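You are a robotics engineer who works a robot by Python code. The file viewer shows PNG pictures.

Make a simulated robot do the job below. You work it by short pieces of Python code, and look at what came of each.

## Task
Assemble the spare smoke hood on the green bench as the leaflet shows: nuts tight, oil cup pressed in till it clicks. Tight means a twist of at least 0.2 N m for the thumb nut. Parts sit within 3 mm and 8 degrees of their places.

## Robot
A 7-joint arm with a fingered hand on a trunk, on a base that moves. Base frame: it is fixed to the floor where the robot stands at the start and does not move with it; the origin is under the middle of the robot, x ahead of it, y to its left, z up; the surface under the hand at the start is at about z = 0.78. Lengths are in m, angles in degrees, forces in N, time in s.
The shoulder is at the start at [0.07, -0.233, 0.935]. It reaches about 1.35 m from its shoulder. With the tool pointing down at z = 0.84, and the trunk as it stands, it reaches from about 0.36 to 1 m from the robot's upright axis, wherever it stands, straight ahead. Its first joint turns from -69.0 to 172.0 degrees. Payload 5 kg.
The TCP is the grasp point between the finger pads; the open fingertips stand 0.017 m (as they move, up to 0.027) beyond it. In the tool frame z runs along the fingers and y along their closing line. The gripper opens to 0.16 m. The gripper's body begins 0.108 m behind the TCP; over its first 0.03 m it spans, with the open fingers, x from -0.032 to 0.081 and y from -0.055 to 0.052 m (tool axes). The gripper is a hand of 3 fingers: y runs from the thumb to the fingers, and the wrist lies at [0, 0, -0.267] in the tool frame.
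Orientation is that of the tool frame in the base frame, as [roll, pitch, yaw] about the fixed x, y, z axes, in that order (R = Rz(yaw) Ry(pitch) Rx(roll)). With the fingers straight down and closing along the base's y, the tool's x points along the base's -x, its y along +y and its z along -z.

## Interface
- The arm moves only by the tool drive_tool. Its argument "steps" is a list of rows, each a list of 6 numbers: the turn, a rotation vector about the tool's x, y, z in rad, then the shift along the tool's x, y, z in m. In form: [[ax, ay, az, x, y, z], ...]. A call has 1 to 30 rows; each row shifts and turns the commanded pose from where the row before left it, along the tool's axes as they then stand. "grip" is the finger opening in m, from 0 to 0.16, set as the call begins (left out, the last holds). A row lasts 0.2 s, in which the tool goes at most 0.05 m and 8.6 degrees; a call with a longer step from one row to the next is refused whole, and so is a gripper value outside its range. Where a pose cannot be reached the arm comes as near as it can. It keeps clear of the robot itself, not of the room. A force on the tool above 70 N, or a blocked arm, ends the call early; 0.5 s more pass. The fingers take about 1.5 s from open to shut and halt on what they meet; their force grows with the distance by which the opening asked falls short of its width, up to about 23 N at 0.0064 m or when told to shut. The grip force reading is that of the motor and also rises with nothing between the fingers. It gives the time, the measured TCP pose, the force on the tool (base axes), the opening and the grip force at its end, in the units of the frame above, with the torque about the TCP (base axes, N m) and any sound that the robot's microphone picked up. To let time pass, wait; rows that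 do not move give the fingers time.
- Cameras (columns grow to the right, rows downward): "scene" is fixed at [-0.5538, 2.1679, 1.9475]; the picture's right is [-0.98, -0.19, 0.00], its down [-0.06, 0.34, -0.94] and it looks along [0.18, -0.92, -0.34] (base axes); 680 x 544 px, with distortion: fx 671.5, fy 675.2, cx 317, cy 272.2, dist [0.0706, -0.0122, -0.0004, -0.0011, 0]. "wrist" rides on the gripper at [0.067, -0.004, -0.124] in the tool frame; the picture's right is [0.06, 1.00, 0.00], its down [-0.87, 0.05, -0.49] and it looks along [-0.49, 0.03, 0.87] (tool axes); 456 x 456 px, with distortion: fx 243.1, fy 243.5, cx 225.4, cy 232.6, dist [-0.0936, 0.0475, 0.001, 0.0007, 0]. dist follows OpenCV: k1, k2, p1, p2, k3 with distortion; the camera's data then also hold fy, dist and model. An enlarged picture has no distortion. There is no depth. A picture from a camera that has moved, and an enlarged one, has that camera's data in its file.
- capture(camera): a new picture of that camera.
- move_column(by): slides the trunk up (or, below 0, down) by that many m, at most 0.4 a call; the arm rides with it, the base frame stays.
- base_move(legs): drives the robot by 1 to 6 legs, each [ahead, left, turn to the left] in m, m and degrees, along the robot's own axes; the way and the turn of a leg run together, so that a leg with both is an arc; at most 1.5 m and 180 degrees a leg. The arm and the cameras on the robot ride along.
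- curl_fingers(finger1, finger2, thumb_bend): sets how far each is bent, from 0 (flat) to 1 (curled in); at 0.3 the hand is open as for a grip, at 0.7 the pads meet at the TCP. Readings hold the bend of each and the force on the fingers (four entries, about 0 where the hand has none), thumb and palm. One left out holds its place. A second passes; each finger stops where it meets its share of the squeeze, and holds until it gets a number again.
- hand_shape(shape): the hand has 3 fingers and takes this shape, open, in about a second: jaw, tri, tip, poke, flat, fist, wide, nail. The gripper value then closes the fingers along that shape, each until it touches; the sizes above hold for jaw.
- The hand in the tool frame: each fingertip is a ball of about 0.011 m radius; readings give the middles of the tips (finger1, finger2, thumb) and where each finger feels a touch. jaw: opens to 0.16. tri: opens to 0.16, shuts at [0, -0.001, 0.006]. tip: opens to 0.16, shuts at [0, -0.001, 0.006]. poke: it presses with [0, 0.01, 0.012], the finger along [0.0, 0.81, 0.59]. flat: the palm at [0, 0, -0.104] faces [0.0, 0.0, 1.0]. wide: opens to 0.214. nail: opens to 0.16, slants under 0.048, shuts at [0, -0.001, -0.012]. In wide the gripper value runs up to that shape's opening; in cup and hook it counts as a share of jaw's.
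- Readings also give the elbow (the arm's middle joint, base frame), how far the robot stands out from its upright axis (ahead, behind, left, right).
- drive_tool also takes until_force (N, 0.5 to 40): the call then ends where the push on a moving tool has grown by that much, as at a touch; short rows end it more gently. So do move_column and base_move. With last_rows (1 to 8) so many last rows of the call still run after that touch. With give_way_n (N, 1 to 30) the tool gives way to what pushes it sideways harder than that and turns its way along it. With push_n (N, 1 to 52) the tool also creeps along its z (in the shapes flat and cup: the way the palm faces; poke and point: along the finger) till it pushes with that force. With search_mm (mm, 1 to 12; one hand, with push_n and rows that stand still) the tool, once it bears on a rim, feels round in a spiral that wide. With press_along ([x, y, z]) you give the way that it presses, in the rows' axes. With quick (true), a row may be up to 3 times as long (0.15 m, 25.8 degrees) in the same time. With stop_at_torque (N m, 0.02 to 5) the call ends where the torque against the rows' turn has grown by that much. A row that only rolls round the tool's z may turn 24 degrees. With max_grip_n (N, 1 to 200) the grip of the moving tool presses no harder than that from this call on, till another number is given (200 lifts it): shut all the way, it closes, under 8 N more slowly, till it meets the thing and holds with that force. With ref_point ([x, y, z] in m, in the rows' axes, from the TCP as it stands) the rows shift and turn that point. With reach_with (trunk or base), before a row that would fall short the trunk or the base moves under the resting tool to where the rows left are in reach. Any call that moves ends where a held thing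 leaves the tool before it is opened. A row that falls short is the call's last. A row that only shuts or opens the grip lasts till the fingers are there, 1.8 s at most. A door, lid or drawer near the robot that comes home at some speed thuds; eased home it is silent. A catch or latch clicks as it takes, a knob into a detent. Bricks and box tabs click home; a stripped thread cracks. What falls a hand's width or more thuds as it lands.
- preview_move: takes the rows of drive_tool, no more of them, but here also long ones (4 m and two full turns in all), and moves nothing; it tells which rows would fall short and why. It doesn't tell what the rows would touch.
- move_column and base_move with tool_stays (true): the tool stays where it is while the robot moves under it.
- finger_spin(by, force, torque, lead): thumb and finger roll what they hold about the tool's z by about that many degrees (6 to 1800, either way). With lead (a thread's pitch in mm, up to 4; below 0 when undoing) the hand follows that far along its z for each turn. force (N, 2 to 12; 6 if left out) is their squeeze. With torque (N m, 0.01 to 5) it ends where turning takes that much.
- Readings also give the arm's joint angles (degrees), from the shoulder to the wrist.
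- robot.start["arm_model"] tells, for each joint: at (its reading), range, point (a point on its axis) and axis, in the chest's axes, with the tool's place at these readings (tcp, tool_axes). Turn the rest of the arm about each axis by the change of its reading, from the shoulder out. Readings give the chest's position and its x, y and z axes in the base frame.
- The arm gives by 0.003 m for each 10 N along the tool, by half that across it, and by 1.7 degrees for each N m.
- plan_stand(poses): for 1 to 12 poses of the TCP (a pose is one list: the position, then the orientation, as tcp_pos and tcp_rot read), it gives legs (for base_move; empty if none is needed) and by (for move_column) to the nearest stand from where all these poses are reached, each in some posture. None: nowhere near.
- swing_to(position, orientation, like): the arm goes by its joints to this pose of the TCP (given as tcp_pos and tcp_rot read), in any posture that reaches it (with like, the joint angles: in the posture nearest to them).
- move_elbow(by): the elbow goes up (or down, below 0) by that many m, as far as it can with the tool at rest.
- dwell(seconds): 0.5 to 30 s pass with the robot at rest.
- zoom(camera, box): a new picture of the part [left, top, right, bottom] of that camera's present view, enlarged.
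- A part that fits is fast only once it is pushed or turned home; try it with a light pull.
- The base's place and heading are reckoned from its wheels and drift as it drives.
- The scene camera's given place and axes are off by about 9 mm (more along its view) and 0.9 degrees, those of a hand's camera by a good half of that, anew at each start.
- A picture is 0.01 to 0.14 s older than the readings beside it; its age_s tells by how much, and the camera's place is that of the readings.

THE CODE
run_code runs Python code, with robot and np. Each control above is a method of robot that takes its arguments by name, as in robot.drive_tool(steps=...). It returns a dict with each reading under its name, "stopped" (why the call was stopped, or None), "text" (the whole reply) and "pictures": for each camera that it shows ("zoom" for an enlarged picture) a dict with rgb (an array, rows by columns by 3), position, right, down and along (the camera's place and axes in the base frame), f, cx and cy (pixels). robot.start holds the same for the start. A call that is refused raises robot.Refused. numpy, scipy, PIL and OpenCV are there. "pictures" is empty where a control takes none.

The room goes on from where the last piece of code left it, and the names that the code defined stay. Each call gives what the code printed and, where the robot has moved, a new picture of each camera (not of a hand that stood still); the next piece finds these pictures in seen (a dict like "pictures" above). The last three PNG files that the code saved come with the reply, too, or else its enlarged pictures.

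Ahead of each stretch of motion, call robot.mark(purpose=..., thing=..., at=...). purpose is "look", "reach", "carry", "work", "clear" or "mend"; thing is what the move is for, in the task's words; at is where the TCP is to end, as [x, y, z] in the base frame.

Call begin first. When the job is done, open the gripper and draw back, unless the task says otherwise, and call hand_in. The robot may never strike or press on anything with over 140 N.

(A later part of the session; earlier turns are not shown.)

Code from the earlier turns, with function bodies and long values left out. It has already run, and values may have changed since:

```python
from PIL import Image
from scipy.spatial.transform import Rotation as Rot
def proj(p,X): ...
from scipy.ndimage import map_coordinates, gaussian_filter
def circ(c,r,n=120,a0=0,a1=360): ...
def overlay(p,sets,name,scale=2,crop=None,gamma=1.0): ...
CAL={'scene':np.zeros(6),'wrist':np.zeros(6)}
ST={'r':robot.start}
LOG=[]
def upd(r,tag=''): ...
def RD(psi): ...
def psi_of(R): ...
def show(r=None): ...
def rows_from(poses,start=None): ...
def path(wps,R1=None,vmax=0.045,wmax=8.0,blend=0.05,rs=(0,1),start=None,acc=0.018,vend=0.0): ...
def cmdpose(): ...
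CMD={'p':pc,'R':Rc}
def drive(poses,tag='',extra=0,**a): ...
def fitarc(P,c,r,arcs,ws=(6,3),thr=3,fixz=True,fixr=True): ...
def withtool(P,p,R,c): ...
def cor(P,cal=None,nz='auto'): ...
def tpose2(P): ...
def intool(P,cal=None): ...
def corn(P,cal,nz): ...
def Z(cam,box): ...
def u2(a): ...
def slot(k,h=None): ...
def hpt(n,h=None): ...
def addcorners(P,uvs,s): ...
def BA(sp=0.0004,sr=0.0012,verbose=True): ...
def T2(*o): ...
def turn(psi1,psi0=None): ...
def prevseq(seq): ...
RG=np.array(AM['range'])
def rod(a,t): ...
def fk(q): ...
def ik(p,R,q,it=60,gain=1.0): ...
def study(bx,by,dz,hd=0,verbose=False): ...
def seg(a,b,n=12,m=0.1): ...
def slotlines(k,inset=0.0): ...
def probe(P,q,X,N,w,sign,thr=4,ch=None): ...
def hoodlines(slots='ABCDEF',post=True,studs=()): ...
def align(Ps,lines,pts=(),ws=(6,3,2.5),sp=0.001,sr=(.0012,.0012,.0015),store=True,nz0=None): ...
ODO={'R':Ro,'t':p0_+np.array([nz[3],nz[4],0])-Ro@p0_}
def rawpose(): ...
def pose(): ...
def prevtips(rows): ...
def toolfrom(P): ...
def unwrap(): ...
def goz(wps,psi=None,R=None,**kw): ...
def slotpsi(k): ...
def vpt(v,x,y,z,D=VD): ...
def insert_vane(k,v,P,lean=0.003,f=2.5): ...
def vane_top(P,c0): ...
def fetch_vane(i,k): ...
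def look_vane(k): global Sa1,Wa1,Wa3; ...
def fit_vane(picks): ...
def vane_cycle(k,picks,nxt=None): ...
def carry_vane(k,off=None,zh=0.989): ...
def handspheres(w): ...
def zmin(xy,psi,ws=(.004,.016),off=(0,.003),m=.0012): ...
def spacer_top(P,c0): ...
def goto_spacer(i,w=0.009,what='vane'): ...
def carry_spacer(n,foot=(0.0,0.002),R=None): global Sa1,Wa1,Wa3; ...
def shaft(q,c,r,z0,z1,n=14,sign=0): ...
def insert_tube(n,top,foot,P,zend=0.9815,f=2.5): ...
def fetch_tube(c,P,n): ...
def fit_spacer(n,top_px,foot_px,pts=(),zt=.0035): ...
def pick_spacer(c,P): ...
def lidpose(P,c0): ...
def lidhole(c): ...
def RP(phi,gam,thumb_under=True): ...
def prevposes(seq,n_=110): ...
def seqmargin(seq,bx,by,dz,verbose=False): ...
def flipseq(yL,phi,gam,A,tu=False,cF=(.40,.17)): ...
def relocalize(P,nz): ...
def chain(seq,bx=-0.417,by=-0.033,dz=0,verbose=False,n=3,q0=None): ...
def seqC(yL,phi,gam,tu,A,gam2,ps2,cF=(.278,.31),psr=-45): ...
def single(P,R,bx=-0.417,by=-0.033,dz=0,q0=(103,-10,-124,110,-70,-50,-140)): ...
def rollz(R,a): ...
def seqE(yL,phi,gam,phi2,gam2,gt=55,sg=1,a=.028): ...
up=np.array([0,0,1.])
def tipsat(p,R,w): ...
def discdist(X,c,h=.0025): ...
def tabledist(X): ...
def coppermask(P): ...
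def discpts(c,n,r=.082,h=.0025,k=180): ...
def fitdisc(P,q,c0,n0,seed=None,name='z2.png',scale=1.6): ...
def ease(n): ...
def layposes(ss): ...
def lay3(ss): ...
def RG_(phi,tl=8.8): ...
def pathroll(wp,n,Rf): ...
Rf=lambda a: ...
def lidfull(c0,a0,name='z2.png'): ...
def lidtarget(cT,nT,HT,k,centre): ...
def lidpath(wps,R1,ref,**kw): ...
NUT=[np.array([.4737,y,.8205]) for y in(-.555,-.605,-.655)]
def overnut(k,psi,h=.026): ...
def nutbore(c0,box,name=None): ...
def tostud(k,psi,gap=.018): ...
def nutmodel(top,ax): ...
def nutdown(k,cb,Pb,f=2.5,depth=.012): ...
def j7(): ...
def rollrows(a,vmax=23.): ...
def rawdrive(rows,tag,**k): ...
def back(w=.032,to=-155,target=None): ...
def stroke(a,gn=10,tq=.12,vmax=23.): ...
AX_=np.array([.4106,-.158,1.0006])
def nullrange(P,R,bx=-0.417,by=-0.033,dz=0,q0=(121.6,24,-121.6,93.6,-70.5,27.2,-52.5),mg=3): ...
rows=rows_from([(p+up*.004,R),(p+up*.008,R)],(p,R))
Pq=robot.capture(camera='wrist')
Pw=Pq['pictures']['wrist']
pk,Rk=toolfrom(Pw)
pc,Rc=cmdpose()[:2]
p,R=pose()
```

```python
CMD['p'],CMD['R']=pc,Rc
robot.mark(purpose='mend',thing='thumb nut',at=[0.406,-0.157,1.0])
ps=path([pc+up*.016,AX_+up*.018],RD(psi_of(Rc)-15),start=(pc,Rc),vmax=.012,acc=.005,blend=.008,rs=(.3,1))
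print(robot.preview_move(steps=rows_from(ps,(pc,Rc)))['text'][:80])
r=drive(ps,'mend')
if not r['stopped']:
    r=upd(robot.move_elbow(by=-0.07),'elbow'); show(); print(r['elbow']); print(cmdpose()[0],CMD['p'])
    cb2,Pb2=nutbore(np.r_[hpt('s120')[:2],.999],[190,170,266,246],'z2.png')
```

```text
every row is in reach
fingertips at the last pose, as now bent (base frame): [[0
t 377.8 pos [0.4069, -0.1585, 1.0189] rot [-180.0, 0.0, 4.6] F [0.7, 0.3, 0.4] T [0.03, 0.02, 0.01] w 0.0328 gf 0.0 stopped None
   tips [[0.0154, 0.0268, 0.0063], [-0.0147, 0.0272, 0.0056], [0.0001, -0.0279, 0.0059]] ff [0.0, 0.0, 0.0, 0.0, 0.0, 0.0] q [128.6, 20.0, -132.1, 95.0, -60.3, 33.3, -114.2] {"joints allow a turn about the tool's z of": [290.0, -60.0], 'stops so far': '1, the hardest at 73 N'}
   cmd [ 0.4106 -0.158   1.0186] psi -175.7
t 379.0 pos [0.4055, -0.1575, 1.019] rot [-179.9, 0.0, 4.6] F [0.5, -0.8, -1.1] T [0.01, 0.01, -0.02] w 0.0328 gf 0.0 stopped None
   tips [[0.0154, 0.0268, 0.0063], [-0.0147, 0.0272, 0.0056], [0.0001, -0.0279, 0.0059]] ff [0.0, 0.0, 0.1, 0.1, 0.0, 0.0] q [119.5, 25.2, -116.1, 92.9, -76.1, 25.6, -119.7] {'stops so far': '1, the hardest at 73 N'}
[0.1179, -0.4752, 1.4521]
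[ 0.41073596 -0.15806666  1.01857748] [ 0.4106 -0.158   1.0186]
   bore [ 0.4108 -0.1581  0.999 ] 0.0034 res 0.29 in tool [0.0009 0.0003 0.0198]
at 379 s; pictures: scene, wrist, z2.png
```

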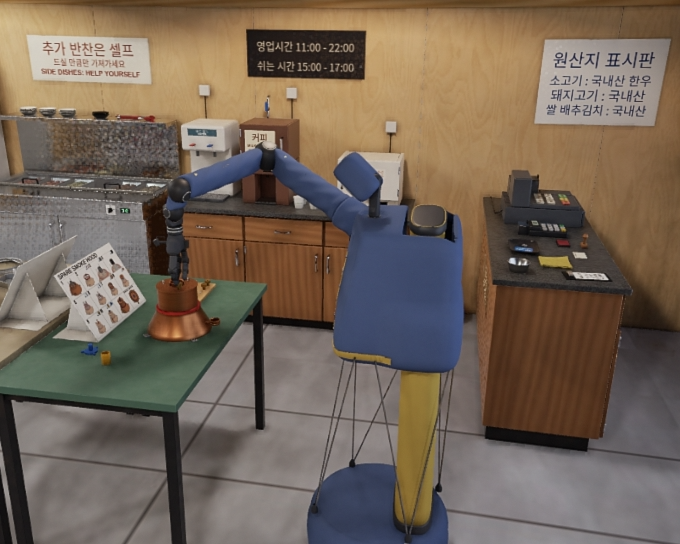

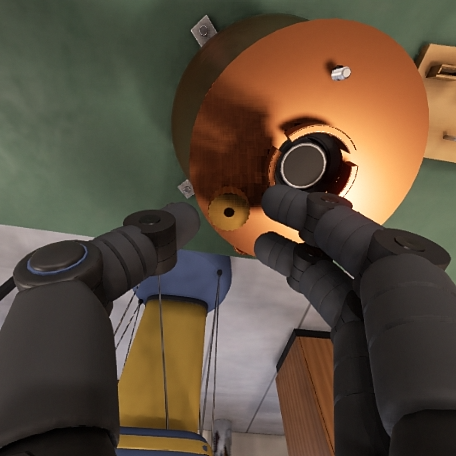

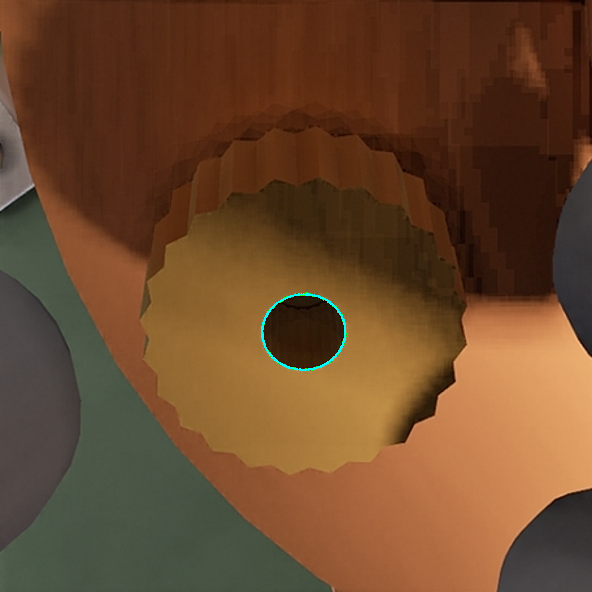

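```python
robot.mark(purpose='work',thing='thumb nut',at=[0.406,-0.157,1.0])
AX_=np.array([.4107,-.1581,1.0008]); R=CMD['R']
r=drive([(AX_+up*h,R) for h in (.013,.006,.0015,0)],'down')
if not r['stopped']:
    r=stroke(100,gn=16,tq=.15,vmax=10); print(r['joint angles'])
Pc=Z('scene',[166,266,191,291]); Image.fromarray(Pc['rgb']).save('z3.png')
```

```text
t 380.1 pos [0.4064, -0.1581, 1.0012] rot [-180.0, 0.0, 4.6] F [0.6, -0.2, 1.0] T [0.0, -0.01, 0.01] w 0.0329 gf 0.1 stopped None
   tips [[0.0143, 0.0282, 0.0062], [-0.0147, 0.0272, 0.0056], [0.0001, -0.0279, 0.0059]] ff [0.7, 0.0, 0.0, 0.0, 0.1, 0.0] q [120.6, 24.3, -119.9, 93.6, -72.1, 26.3, -118.4] {'touch': [[0.0178, 0.026, 0.0185], None, None], "joints allow a turn about the tool's z of": [290.0, -60.0], 'stops so far': '1, the hardest at 73 N'}
   cmd [ 0.4107 -0.1581  1.0008] psi -175.7
close t 382.0 pos [0.4075, -0.1572, 0.9986] rot [-180.0, 0.0, 4.6] F [1.5, -0.6, 0.4] T [-0.03, 0.03, 0.03] w 0.015 ff [4.5, 4.1, 0.1, 0.1, 8.1, 0.1] q [-72.1, 26.2, -118.4] stopped None {'mean force': [-0.06, -0.24, 0.52], "joints allow a turn about the tool's z of": [290.0, -60.0], 'stops so far': '1, the hardest at 73 N'}
turn t 384.6 pos [0.407, -0.1574, 0.9985] rot [179.8, 0.1, -95.5] F [1.1, -1.8, 0.3] T [-0.01, -0.01, 0.0] w 0.0138 ff [8.2, 6.9, 0.0, 0.1, 13.4, 0.0] q [-73.1, 25.7, -18.5] stopped None {"joints allow a turn about the tool's z of": [190.0, -160.0], 'stops so far': '1, the hardest at 73 N'}
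[119.8, 24.8, -118.6, 93.6, -73.1, 25.7, -18.5]
at 385 s; pictures: scene, wrist, z3.png
```

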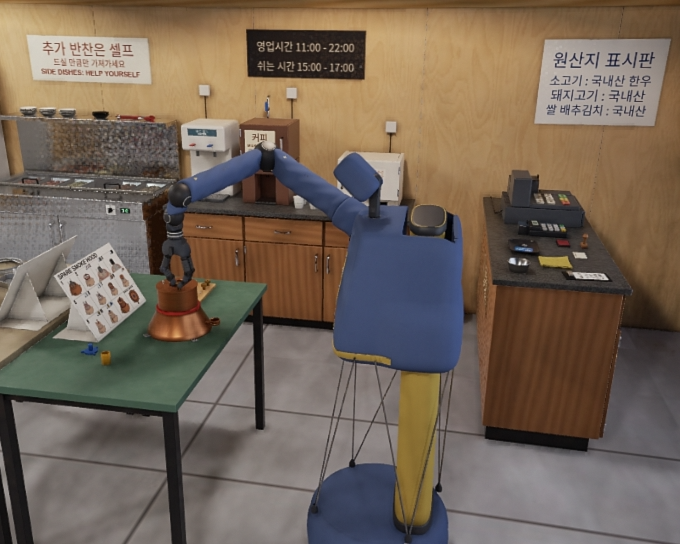

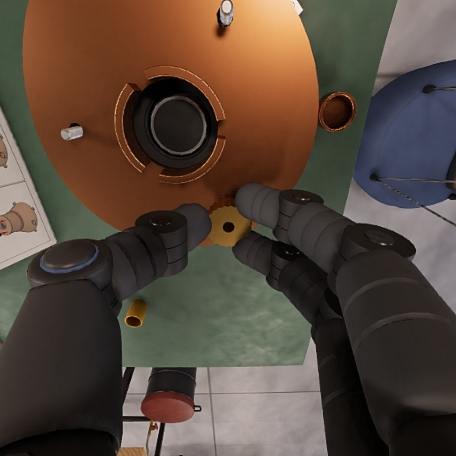

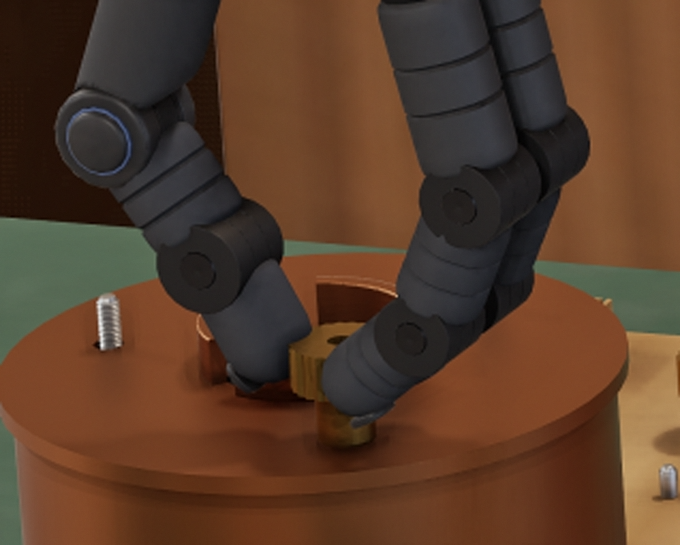

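```python
print(CMD['p'])
Rv=RD(psi_of(CMD['R'])); AX_=np.array([.4107,-.1581,1.0016])
first=rows_from([(AX_,Rv)],(CMD['p'],CMD['R'])); print(np.round(first,4))
r=rawdrive(first+rollrows(150,10),'turn',stop_at_torque=.15); print(r['joint angles'],CMD['p'])
Pc=Z('scene',[166,266,191,291]); Image.fromarray(Pc['rgb']).save('z3.png')
Pn1=Z('wrist',[190,188,266,264]); Image.fromarray(Pn1['rgb']).save('z2.png')
```

```text
[ 0.41093332 -0.1581558   1.00068528]
[[-0.0004  0.0001  0.     -0.      0.0002 -0.0009]]
turn t 388.3 pos [0.407, -0.1567, 0.9988] rot [179.9, -0.1, 114.2] F [2.3, -2.3, -1.5] T [0.0, -0.05, 0.02] w 0.0129 ff [7.7, 9.3, 0.0, 0.0, 12.9, 0.0] q [-72.4, 26.0, 132.0] stopped None {"joints allow a turn about the tool's z of": [40.0, -310.0], 'stops so far': '1, the hardest at 73 N'}
[120.2, 24.5, -119.4, 93.8, -72.4, 26.0, 132.0] [ 0.41061932 -0.15824499  1.00164026]
at 388 s; pictures: scene, wrist, z3.png, z2.png
```

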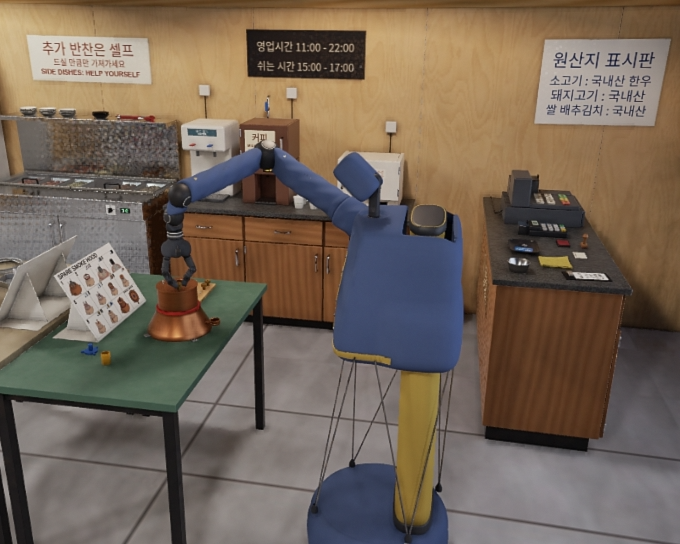

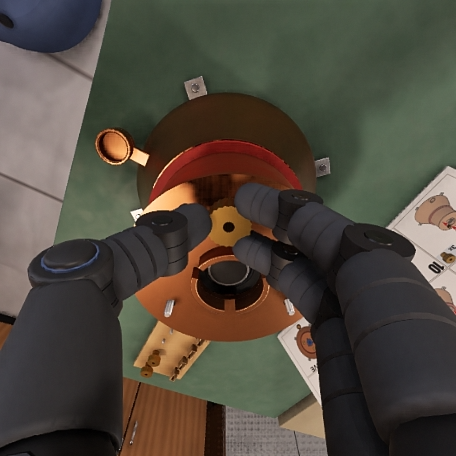

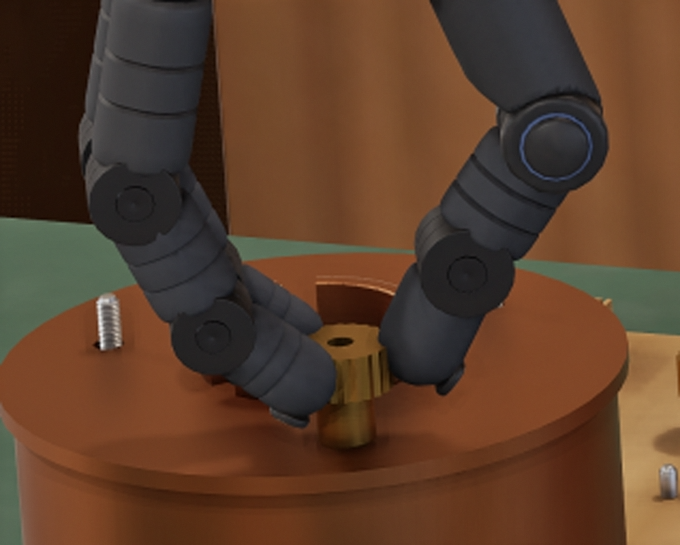

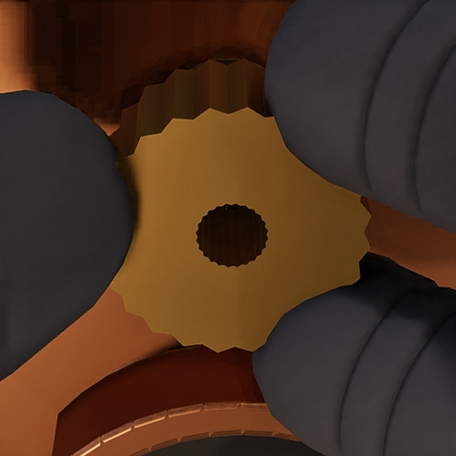

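```python
def back(ax,w=.034,to=-110,h=.0035,vmax=14):
    Rv=RD(psi_of(CMD['R'])); first=rows_from([(np.array(ax),Rv),(np.array(ax)+up*h,Rv)],(CMD['p'],CMD['R']))
    rows=first+rollrows(to-j7(),vmax)+[[0.,0,0,0,0,float(h)]]
    pv=robot.preview_move(steps=rows)['text']; assert pv.startswith('every row'),pv
    r=rawdrive(rows,'back',grip=float(w)); print('   q',r['joint angles']); return r
AX_=np.array([.4107,-.1581,1.0014])
r=back(AX_,to=-75)
if not r['stopped'] and r['joint angles'][2]>-141:
    r=stroke(200,gn=16,tq=.15,vmax=10); print(r['joint angles'],CMD['p'])
Pc=Z('scene',[166,266,191,291]); Image.fromarray(Pc['rgb']).save('z3.png')
Pn1=Z('wrist',[190,188,266,264]); Image.fromarray(Pn1['rgb']).save('z2.png')
```

```text
back t 393.2 pos [0.4066, -0.157, 1.0015] rot [-179.7, 0.3, -38.7] F [-0.4, 0.0, 0.8] T [-0.01, -0.01, -0.02] w 0.0329 ff [0.0, 0.0, 0.0, 0.0, 0.0, 0.0] q [-64.7, 29.8, -72.5] stopped None {"joints allow a turn about the tool's z of": [250.0, -100.0], 'stops so far': '1, the hardest at 73 N'}
   q [124.9, 22.2, -127.2, 94.9, -64.7, 29.8, -72.5]
close t 394.5 pos [0.4068, -0.157, 1.0011] rot [-179.8, 0.2, -38.8] F [0.3, 1.1, -0.3] T [-0.04, -0.04, 0.0] w 0.0147 ff [4.1, 3.2, 0.1, 0.0, 8.4, 0.0] q [-64.6, 29.7, -72.3] stopped None {'mean force': [-0.12, 0.26, 0.19], "joints allow a turn about the tool's z of": [250.0, -100.0], 'stops so far': '1, the hardest at 73 N'}
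turn t 399.1 pos [0.406, -0.1576, 1.0007] rot [180.0, 0.0, 121.7] F [-2.4, 1.7, 0.2] T [0.02, -0.04, 0.16] w 0.0129 ff [11.1, 6.6, 0.0, 0.0, 13.0, 0.0] q [-72.1, 26.1, 124.7] stopped None {"joints allow a turn about the tool's z of": [50.0, -300.0], 'stops so far': '1, the hardest at 73 N'}
[120.6, 24.4, -119.8, 93.9, -72.1, 26.1, 124.7] [ 0.41067496 -0.15801359  1.00141615]
at 399 s; pictures: scene, wrist, z3.png, z2.png
```

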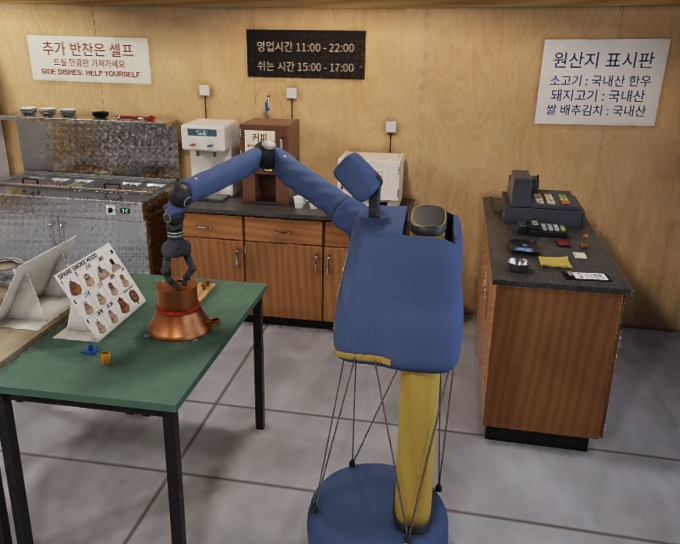

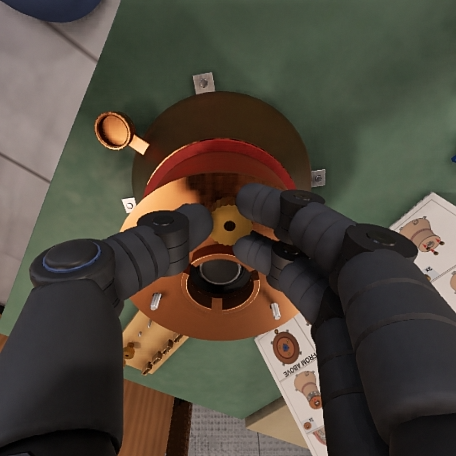

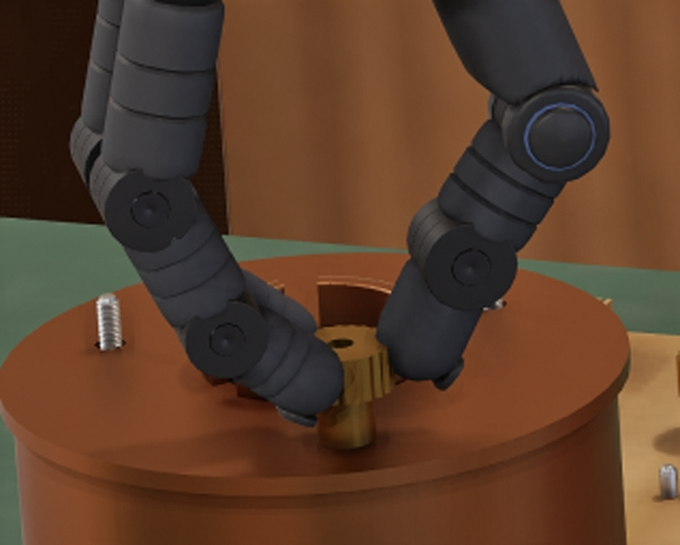

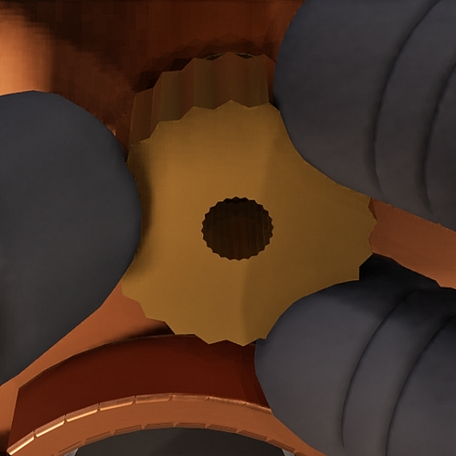

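```python
rows=[[0.]*6]+[[0.,0.,float(np.radians(2.5)),0.,0.,0.]]*14
r=rawdrive(rows,'tighten',grip=0.0,max_grip_n=200,stop_at_torque=.17); print(r['joint angles'],CMD['p'],psi_of(CMD['R']))
Pn2=Z('wrist',[190,188,266,264]); Image.fromarray(Pn2['rgb']).save('z2.png')
```

```text
tighten t 402.5 pos [0.4061, -0.1571, 1.0005] rot [-179.9, -0.2, 87.0] F [-3.0, 1.2, 0.3] T [0.01, -0.03, 0.24] w 0.0133 ff [15.3, 10.9, 0.0, 0.0, 22.2, 0.1] q [-72.7, 25.9, 159.0] stopped None {"joints allow a turn about the tool's z of": [10.0, -340.0], 'stops so far': '1, the hardest at 73 N'}
[120.0, 24.7, -119.0, 93.6, -72.7, 25.9, 159.0] [ 0.41073506 -0.15805003  1.001426  ] -93.62166319228709
at 402 s; pictures: scene, wrist, z2.png
```

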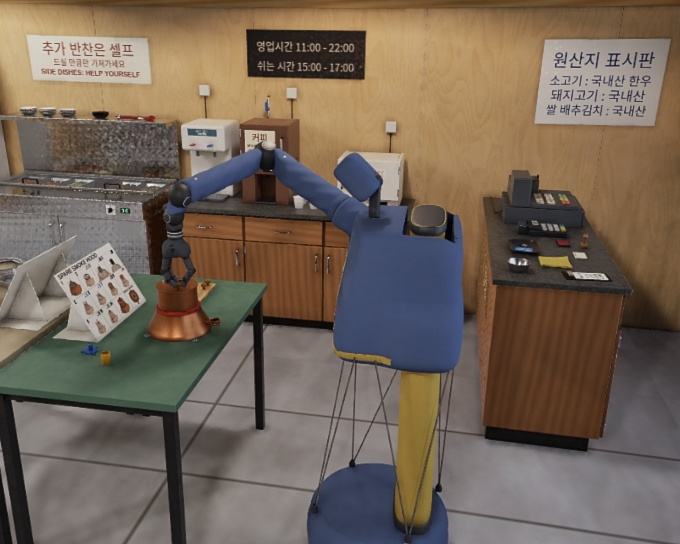

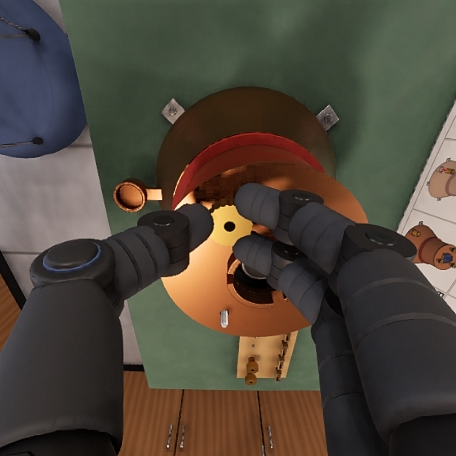

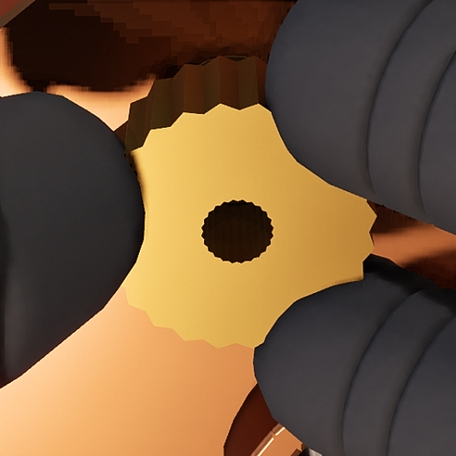

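```python
from scipy.ndimage import map_coordinates
def knurl(P,k,ztop=.9977,arc=(158,205)):
    pt,Rt=tpose2(P); c,_,e,m=fitarc(P,np.r_[hpt(k)[:2],ztop],.0034,[(0,360)],ws=(9,4),fixr=False); q=cor(P); g=gaussian_filter(P['rgb'].astype(float),(1,1,0))
    a0=np.degrees(np.arctan2(Rt[1,0],Rt[0,0])); out=[]
    for rr,lo,hi,ch in((.0034,0,360,0),(.0126,arc[0],arc[0]+45,1),(.0126,-15,15,1)):
        a=np.radians(a0+np.arange(lo,hi,.25)); uv=proj(q,c+rr*np.stack([np.cos(a),np.sin(a),0*a],1)); I=map_coordinates(g[...,ch],[uv[:,1],uv[:,0]],order=1); I=I-np.polyval(np.polyfit(a-a.mean(),I,2),a-a.mean())
        z=(I*np.exp(24j*a)).mean(); out.append((round(np.degrees(np.angle(z))/24%15,1),round(abs(z),1)))
    return out,round(psi_of(Rt),1)
print(knurl(Pn1,'s120'),knurl(Pn2,'s120'))
r=rawdrive([[0.,0.,float(np.radians(2)),0.,0.,0.]]*3,'tighten',stop_at_torque=.25)
Pn3=Z('wrist',[190,188,266,264]); print(knurl(Pn3,'s120')); Image.fromarray(np.concatenate([Pn2['rgb'],Pn3['rgb']],1)).save('z2.png')
```

```text
([(np.float64(0.8), np.float64(9.7)), (np.float64(8.9), np.float64(1.9)), (np.float64(12.0), np.float64(0.4))], np.float64(-58.5)) ([(np.float64(0.3), np.float64(18.9)), (np.float64(8.7), np.float64(8.5)), (np.float64(7.0), np.float64(9.8))], np.float64(-93.2))
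tighten t 403.8 pos [0.4068, -0.1568, 0.9999] rot [-179.9, -0.1, 81.0] F [0.1, 1.0, -0.1] T [0.01, -0.02, 0.25] w 0.0133 ff [15.8, 11.5, 0.0, 0.1, 20.6, 0.0] q [-73.0, 25.8, 165.1] stopped None {"joints allow a turn about the tool's z of": [10.0, -350.0], 'stops so far': '1, the hardest at 73 N'}
([(np.float64(9.7), np.float64(20.2)), (np.float64(2.9), np.float64(9.9)), (np.float64(1.3), np.float64(11.3))], np.float64(-99.2))
at 404 s; pictures: scene, wrist, z2.png
```

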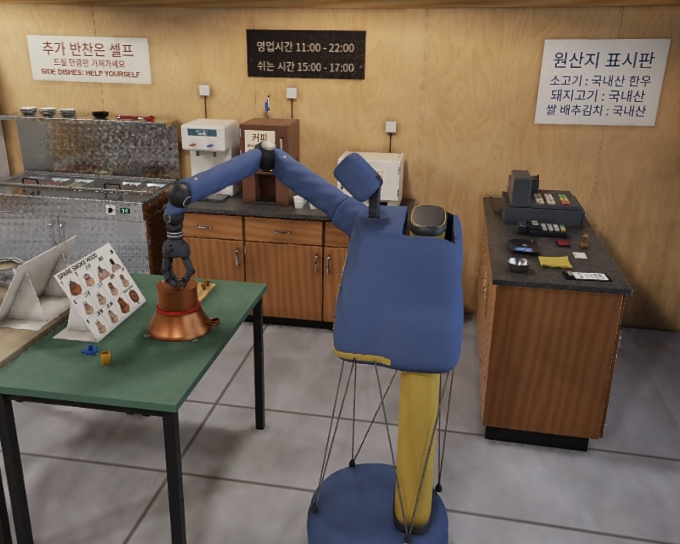

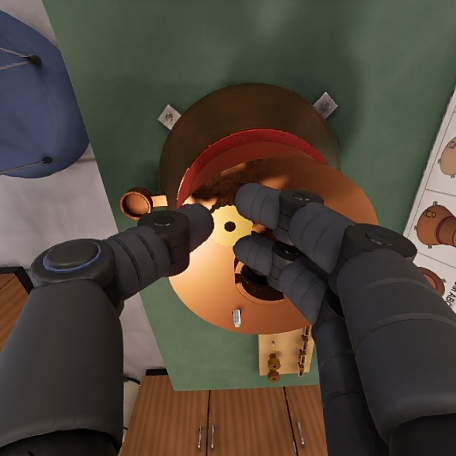

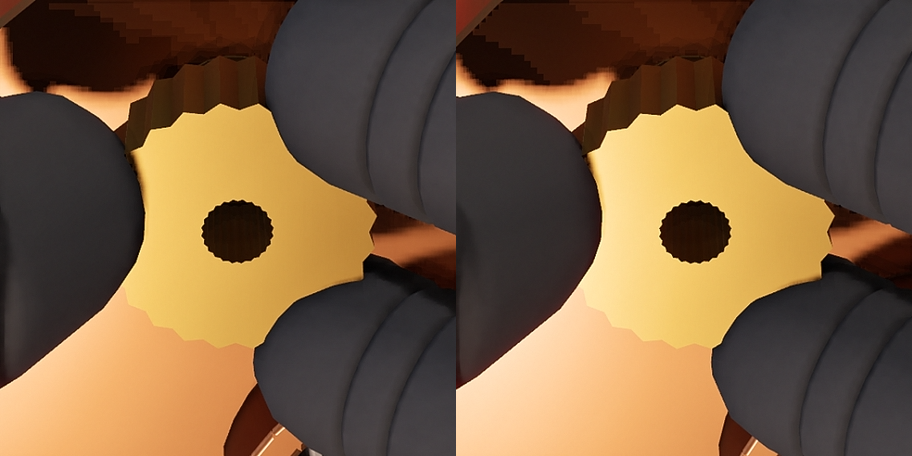

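```python
r=back(AX_,to=95)
if not r['stopped']:
    r=rawdrive([[0.]*6],'close',grip=0.0,max_grip_n=200)
    Pn4=Z('wrist',[190,188,266,264]); print(knurl(Pn4,'s120'))
    r=rawdrive([[0.,0.,float(np.radians(4)),0.,0.,0.]]*9,'tighten',stop_at_torque=.36)
    Pn5=Z('wrist',[190,188,266,264]); print(knurl(Pn5,'s120'))
```

```text
back t 406.9 pos [0.4077, -0.157, 1.0026] rot [179.8, -0.2, 150.5] F [-0.7, 0.7, 0.3] T [-0.01, -0.01, 0.01] w 0.0352 ff [0.1, 0.0, 0.0, 0.1, 0.1, 0.1] q [-65.0, 29.8, 98.1] stopped None {"joints allow a turn about the tool's z of": [80.0, -280.0], 'stops so far': '1, the hardest at 73 N'}
   q [124.6, 22.2, -127.0, 94.6, -65.0, 29.8, 98.1]
close t 408.4 pos [0.4079, -0.1565, 1.0027] rot [179.9, -0.2, 150.3] F [0.4, 2.3, 0.1] T [0.03, 0.02, -0.02] w 0.0183 ff [1.7, 1.2, 0.0, 0.1, 0.5, 0.1] q [-65.0, 29.7, 98.3] stopped None {'mean force': [0.18, 0.12, 0.35], "joints allow a turn about the tool's z of": [80.0, -280.0], 'stops so far': '1, the hardest at 73 N'}
([(np.float64(10.5), np.float64(5.8)), (np.float64(3.0), np.float64(1.2)), (np.float64(2.8), np.float64(1.6))], np.float64(-29.8))
tighten t 411.4 pos [0.4075, -0.1567, 1.0023] rot [-179.8, -0.1, 115.2] F [0.8, 2.5, 0.4] T [-0.02, 0.04, 0.29] w 0.0146 ff [14.9, 13.3, 0.0, 0.0, 19.5, 0.0] q [-69.3, 27.8, 132.1] stopped None {"joints allow a turn about the tool's z of": [40.0, -310.0], 'stops so far': '1, the hardest at 73 N'}
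([(np.float64(14.8), np.float64(10.0)), (np.float64(6.4), np.float64(4.3)), (np.float64(8.3), np.float64(5.1))], np.float64(-65.1))
at 411 s; pictures: scene, wrist, 950_zoom.png, 962_zoom.png
```

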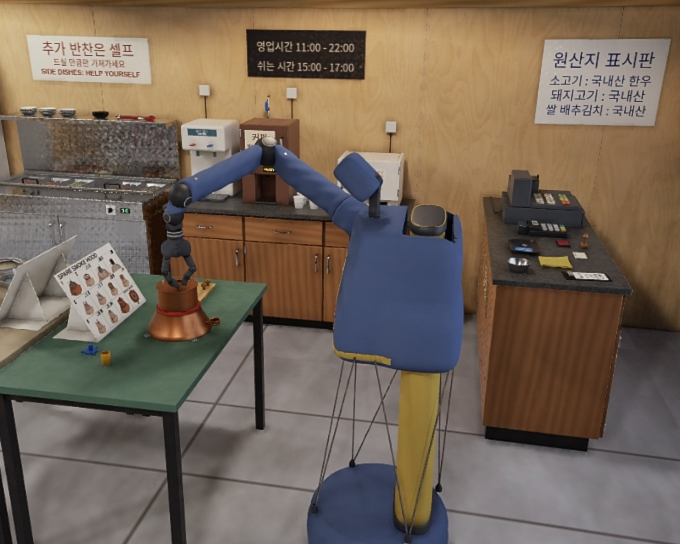

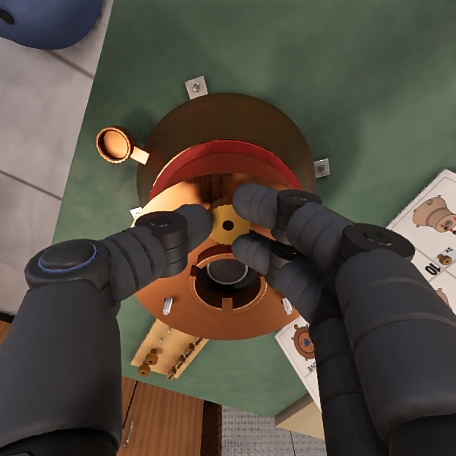

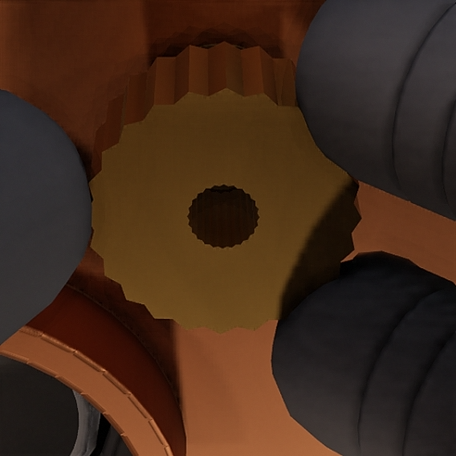

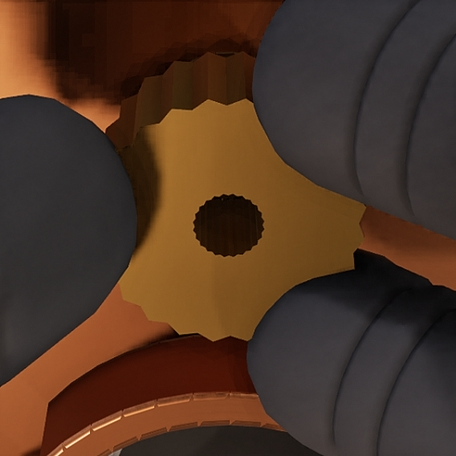

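```python
def leave_and_pick(k,psi=90):
    p0=CMD['p'].copy(); R0=CMD['R']; T=NUT[k]-RD(psi)@np.array([0,.003,0]); T[2]=.8212
    robot.mark(purpose='clear',thing='thumb nut',at=[float(v) for v in (p0+up*.03-ODO['t']).round(3)])
    r=drive([(p0,R0),(p0,R0),(p0+up*.005,R0),(p0+up*.016,R0),(p0+up*.028,R0)],'release',grip=0.038)
    if r['stopped']: return r
    robot.mark(purpose='reach',thing='thumb nut',at=[float(v) for v in (T-ODO['t']).round(3)])
    ps0=psi_of(CMD['R']); dps=(psi-ps0)%360
    ps=path([[.455,-.42,1.04],T+up*.09,T],([0,0,np.radians(dps)],RD(psi)),start=(CMD['p'],CMD['R']),vmax=.042,acc=.008,blend=[.09,.05],rs=(0,.85),wmax=8.3)
    rows=rows_from(ps,(CMD['p'],CMD['R'])); print(len(rows),dps,np.degrees(np.linalg.norm(np.array(rows)[:,:3],axis=1)).max())
    pv=robot.preview_move(steps=rows[:30])['text']; assert pv.startswith('every row'),pv
    if len(ps)>30: r=drive(ps[:len(ps)-30],'tonut'); ps=ps[len(ps)-30:]
    r=drive(ps,'tonut'); CMD['psi']=psi; unwrap(); return r
r=leave_and_pick(1)
cb,Pb=nutbore(NUT[1],[195,190,271,266],'z2.png')
```

```text
t 413.7 pos [0.4069, -0.1565, 1.0291] rot [-179.8, -0.1, 114.7] F [-0.5, -1.1, -0.3] T [-0.01, 0.02, 0.0] w 0.0399 gf 0.1 stopped None
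   tips [[0.0144, 0.0293, 0.0057], [-0.0142, 0.0303, 0.0058], [-0.0004, -0.0313, 0.0038]] ff [0.1, 0.0, 0.0, 0.0, 0.0, 0.0] q [123.8, 23.3, -122.1, 93.2, -71.1, 29.6, 131.4] {"joints allow a turn about the tool's z of": [40.0, -310.0], 'stops so far': '1, the hardest at 73 N'}
   cmd [ 0.4107 -0.1581  1.0293] psi -65.5
26 155.53295820932334 8.26176067429008
t 419.4 pos [0.4747, -0.6063, 0.8215] rot [-179.9, -0.1, -89.9] F [-0.3, 0.8, 0.6] T [-0.02, 0.0, 0.02] w 0.0394 gf 0.1 stopped None
   tips [[0.0144, 0.0293, 0.0057], [-0.0142, 0.0303, 0.0058], [-0.0004, -0.0313, 0.0038]] ff [0.0, 0.0, 0.0, 0.0, 0.0, 0.0] q [107.5, 45.9, -128.3, 69.7, -69.7, 19.6, -66.7] {"joints allow a turn about the tool's z of": [240.0, -110.0], 'stops so far': '1, the hardest at 73 N'}
   cmd [ 0.4767 -0.6057  0.8212] psi 90.0
   bore [ 0.4748 -0.6058  0.8205] 0.0033 res 0.38 in tool [-0.0002  0.0019  0.0009]
at 419 s; pictures: scene, wrist, z2.png
```

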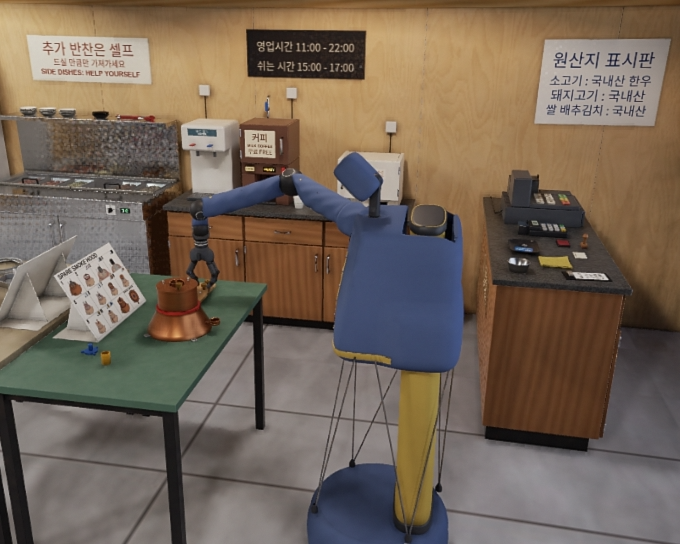

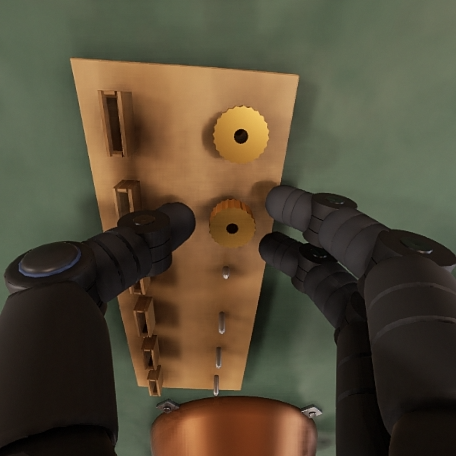

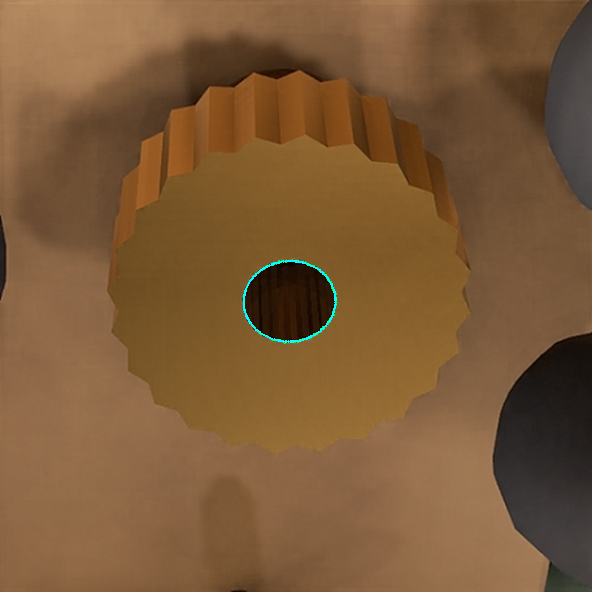

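```python
def pickcarry(k,psi,cb,Pb,gap=.018,via=-.40):
    pt,Rt=tpose2(Pb); d=(cb-pt)*[1,1,0]-Rt@np.array([0,.0005,0])
    r=drive([(CMD['p']+d,CMD['R'])],'grip',extra=2,grip=0.0,max_grip_n=10)
    if r['stopped'] or r['grip_width']<.008: return r
    T=hpt(k)+up*(.0287+gap)-RD(psi)@np.array([0,.001,0]); p0=CMD['p'].copy()
    robot.mark(purpose='carry',thing='thumb nut',at=[float(v) for v in (T-up*(gap+.011)-ODO['t']).round(3)])
    wp=[p0+up*.075,[(p0[0]+T[0])/2,via,1.045],T+[0,0,.012],T]; kw=dict(psi=psi,vmax=.042,acc=.009,blend=[.04,.08,.012],rs=(.12,.92),wmax=8.2)
    return goz(wp,**kw)
r=pickcarry('s0',208,cb,Pb)
pt,Rt=pose(); cb,Pb=nutbore(pt+Rt@[0,.001,.0007],[193,190,269,266]); pt,Rt=tpose2(Pb)
Pz=Z('wrist',[185,165,285,265]); overlay(cor(Pz),nutmodel(cb,up)+[circ(hpt('s0'),.002,30)],'z2.png',1.6,gamma=.7)
Pc=Z('scene',[153,259,178,284]); overlay(cor(Pc),nutmodel(cb,up)+[circ(hpt('s0'),.002,30)],'z3.png',1.3,gamma=.6)
```

```text
t 420.4 pos [0.4717, -0.6042, 0.8218] rot [-180.0, 0.1, -89.9] F [0.4, 0.7, 1.0] T [0.02, 0.02, -0.01] w 0.0199 gf 0.2 stopped None
   tips [[0.0145, 0.021, 0.0056], [-0.0148, 0.0191, 0.0071], [0.0, -0.0216, 0.0049]] ff [0.0, 0.9, 0.1, 0.0, 1.2, 0.0] q [107.5, 46.0, -128.2, 70.0, -69.7, 19.5, -66.5] {'mean force': [-0.28, -0.15, 0.19], 'touch': [None, [-0.0106, 0.0113, 0.0057], [-0.0004, -0.0108, 0.0053]], "joints allow a turn about the tool's z of": [240.0, -110.0], 'stops so far': '1, the hardest at 73 N'}
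   cmd [ 0.4753 -0.6055  0.8212] psi 90.0
t 425.2 pos [0.4927, -0.2095, 1.0318] rot [180.0, 0.0, 28.2] F [-0.3, -0.1, -1.0] T [-0.01, -0.03, 0.03] w 0.0 gf 9.9 stopped None
   tips [[0.0157, 0.004, 0.0058], [-0.0152, 0.0038, 0.0043], [0.0003, -0.0079, 0.0025]] ff [0.0, 0.1, 0.0, 0.0, 0.1, 0.0] q [123.4, 19.7, -130.2, 79.3, -68.8, 35.4, -152.9] {"joints allow a turn about the tool's z of": [330.0, -20.0], 'stops so far': '1, the hardest at 73 N'}
   cmd [ 0.4963 -0.2094  1.0315] psi -152.0
   bore [ 0.4961 -0.2096  1.0311] 0.0044 res 0.69 in tool [-0.0001 -0.0003  0.0007]
at 425 s; pictures: scene, wrist, z2.png, z3.png
```

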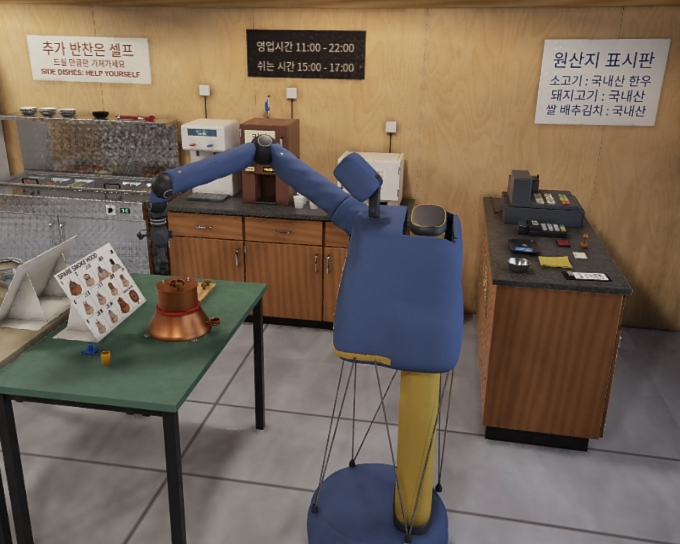

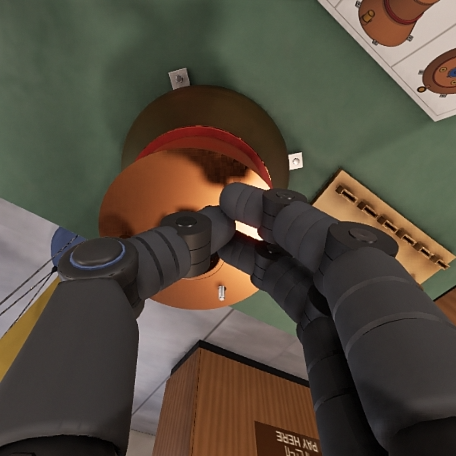

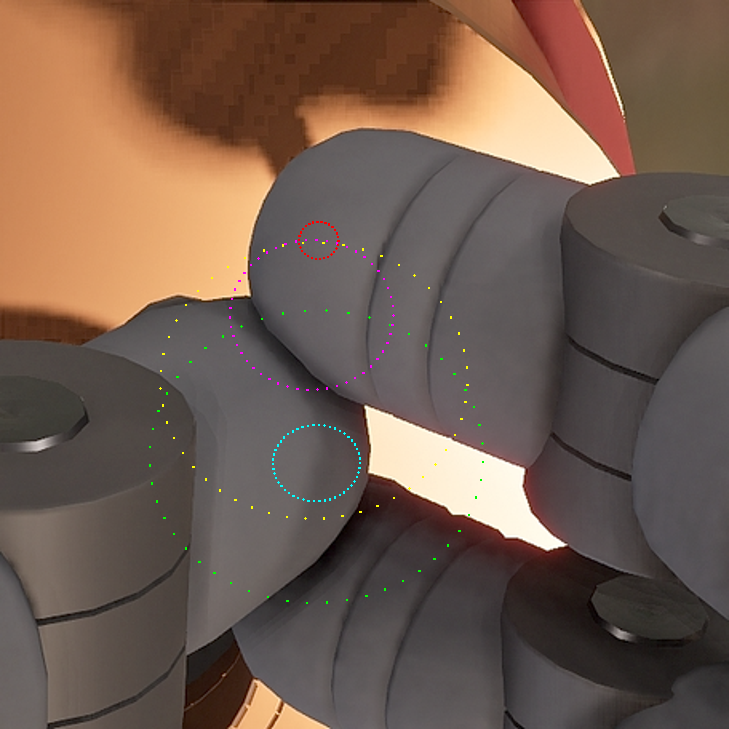

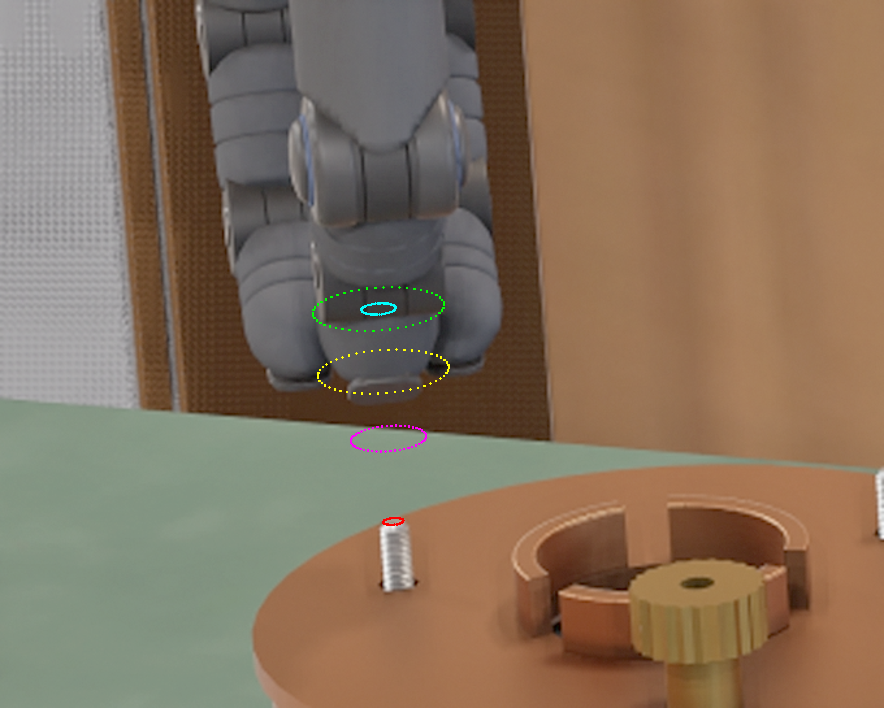

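```python
Pc=Z('scene',[185,268,225,308]); overlay(cor(Pc),nutmodel(NUT[1],up)+nutmodel(NUT[2],up),'z3.png',1.4,gamma=.8)
print(ST['r']['text'][-400:])
```

```text
8, 35.4, -152.9]
elbow: [0.1164, -0.4276, 1.485]
joints allow a turn about the tool's z of: [330.0, -20.0]
trunk travel left (down, up): [-0.597, 0.343]
robot x, y, heading: [-0.413, -0.0347, 0.1]
stands out: [0.991, 0.28, 0.28, 0.501]
chest position: [-0.4092, -0.0398, 1.2057]
chest axes: [[1.0, 0.0013, -0.0054], [-0.0013, 1.0, 0.0031], [0.0054, -0.0031, 1.0]]
stops so far: 1, the hardest at 73 N
at 425 s; pictures: z3.png
```

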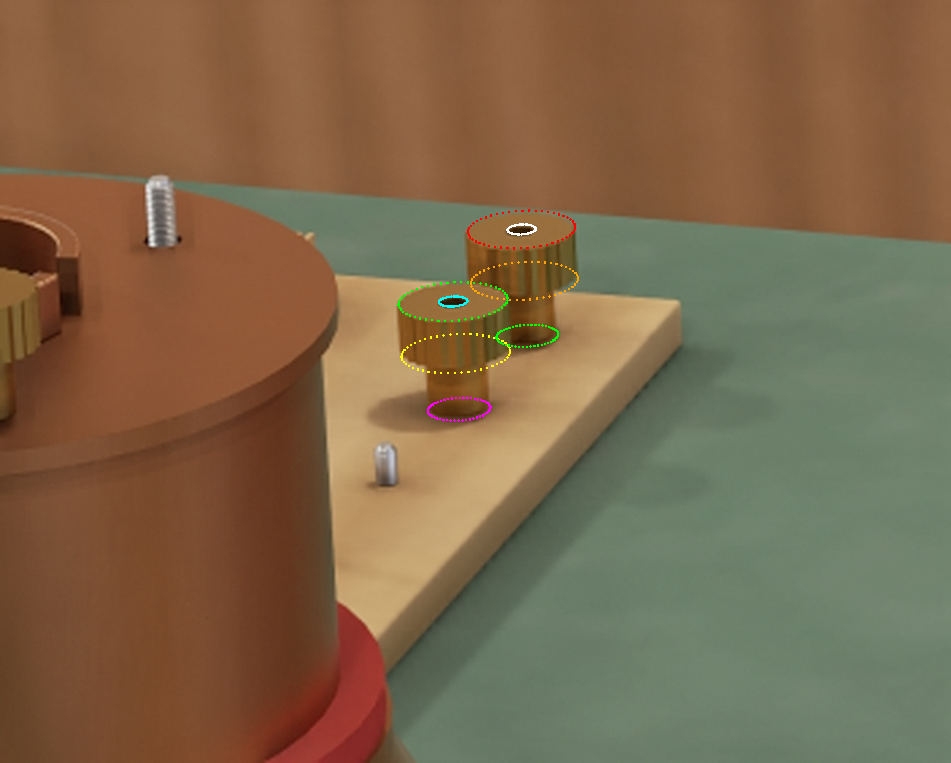

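```python
psi=102; T=np.array([.4742,-.6056,.8212])-RD(psi)@np.array([0,.001,0])
robot.mark(purpose='mend',thing='thumb nut',at=[float(v) for v in (T-ODO['t']).round(3)])
CMD['psi']=208; unwrap()
r=goz([[.485,-.42,1.04],T+up*.09,T],psi=psi,grip=0.038,vmax=.042,acc=.008,blend=[.09,.05],rs=(0,.85),wmax=8.2)
cb,Pb=nutbore(NUT[1],[193,190,269,266],'z2.png')
```

```text
t 429.8 pos [0.4719, -0.6056, 0.8216] rot [180.0, 0.2, -78.1] F [-0.4, 0.8, 1.0] T [-0.02, -0.01, -0.01] w 0.0375 gf 0.1 stopped None
   tips [[0.0139, 0.029, 0.0054], [-0.0146, 0.03, 0.0065], [-0.0005, -0.0309, 0.0055]] ff [0.0, 0.0, 0.1, 0.0, 0.0, 0.1] q [108.3, 45.6, -129.8, 70.1, -68.8, 20.6, -78.0] {"joints allow a turn about the tool's z of": [250.0, -100.0], 'stops so far': '1, the hardest at 73 N'}
   cmd [ 0.4752 -0.6054  0.8212] psi -258.0
   bore [ 0.474  -0.6068  0.8205] 0.0034 res 0.42 in tool [0.0014 0.0012 0.0013]
at 430 s; pictures: scene, wrist, z2.png
```

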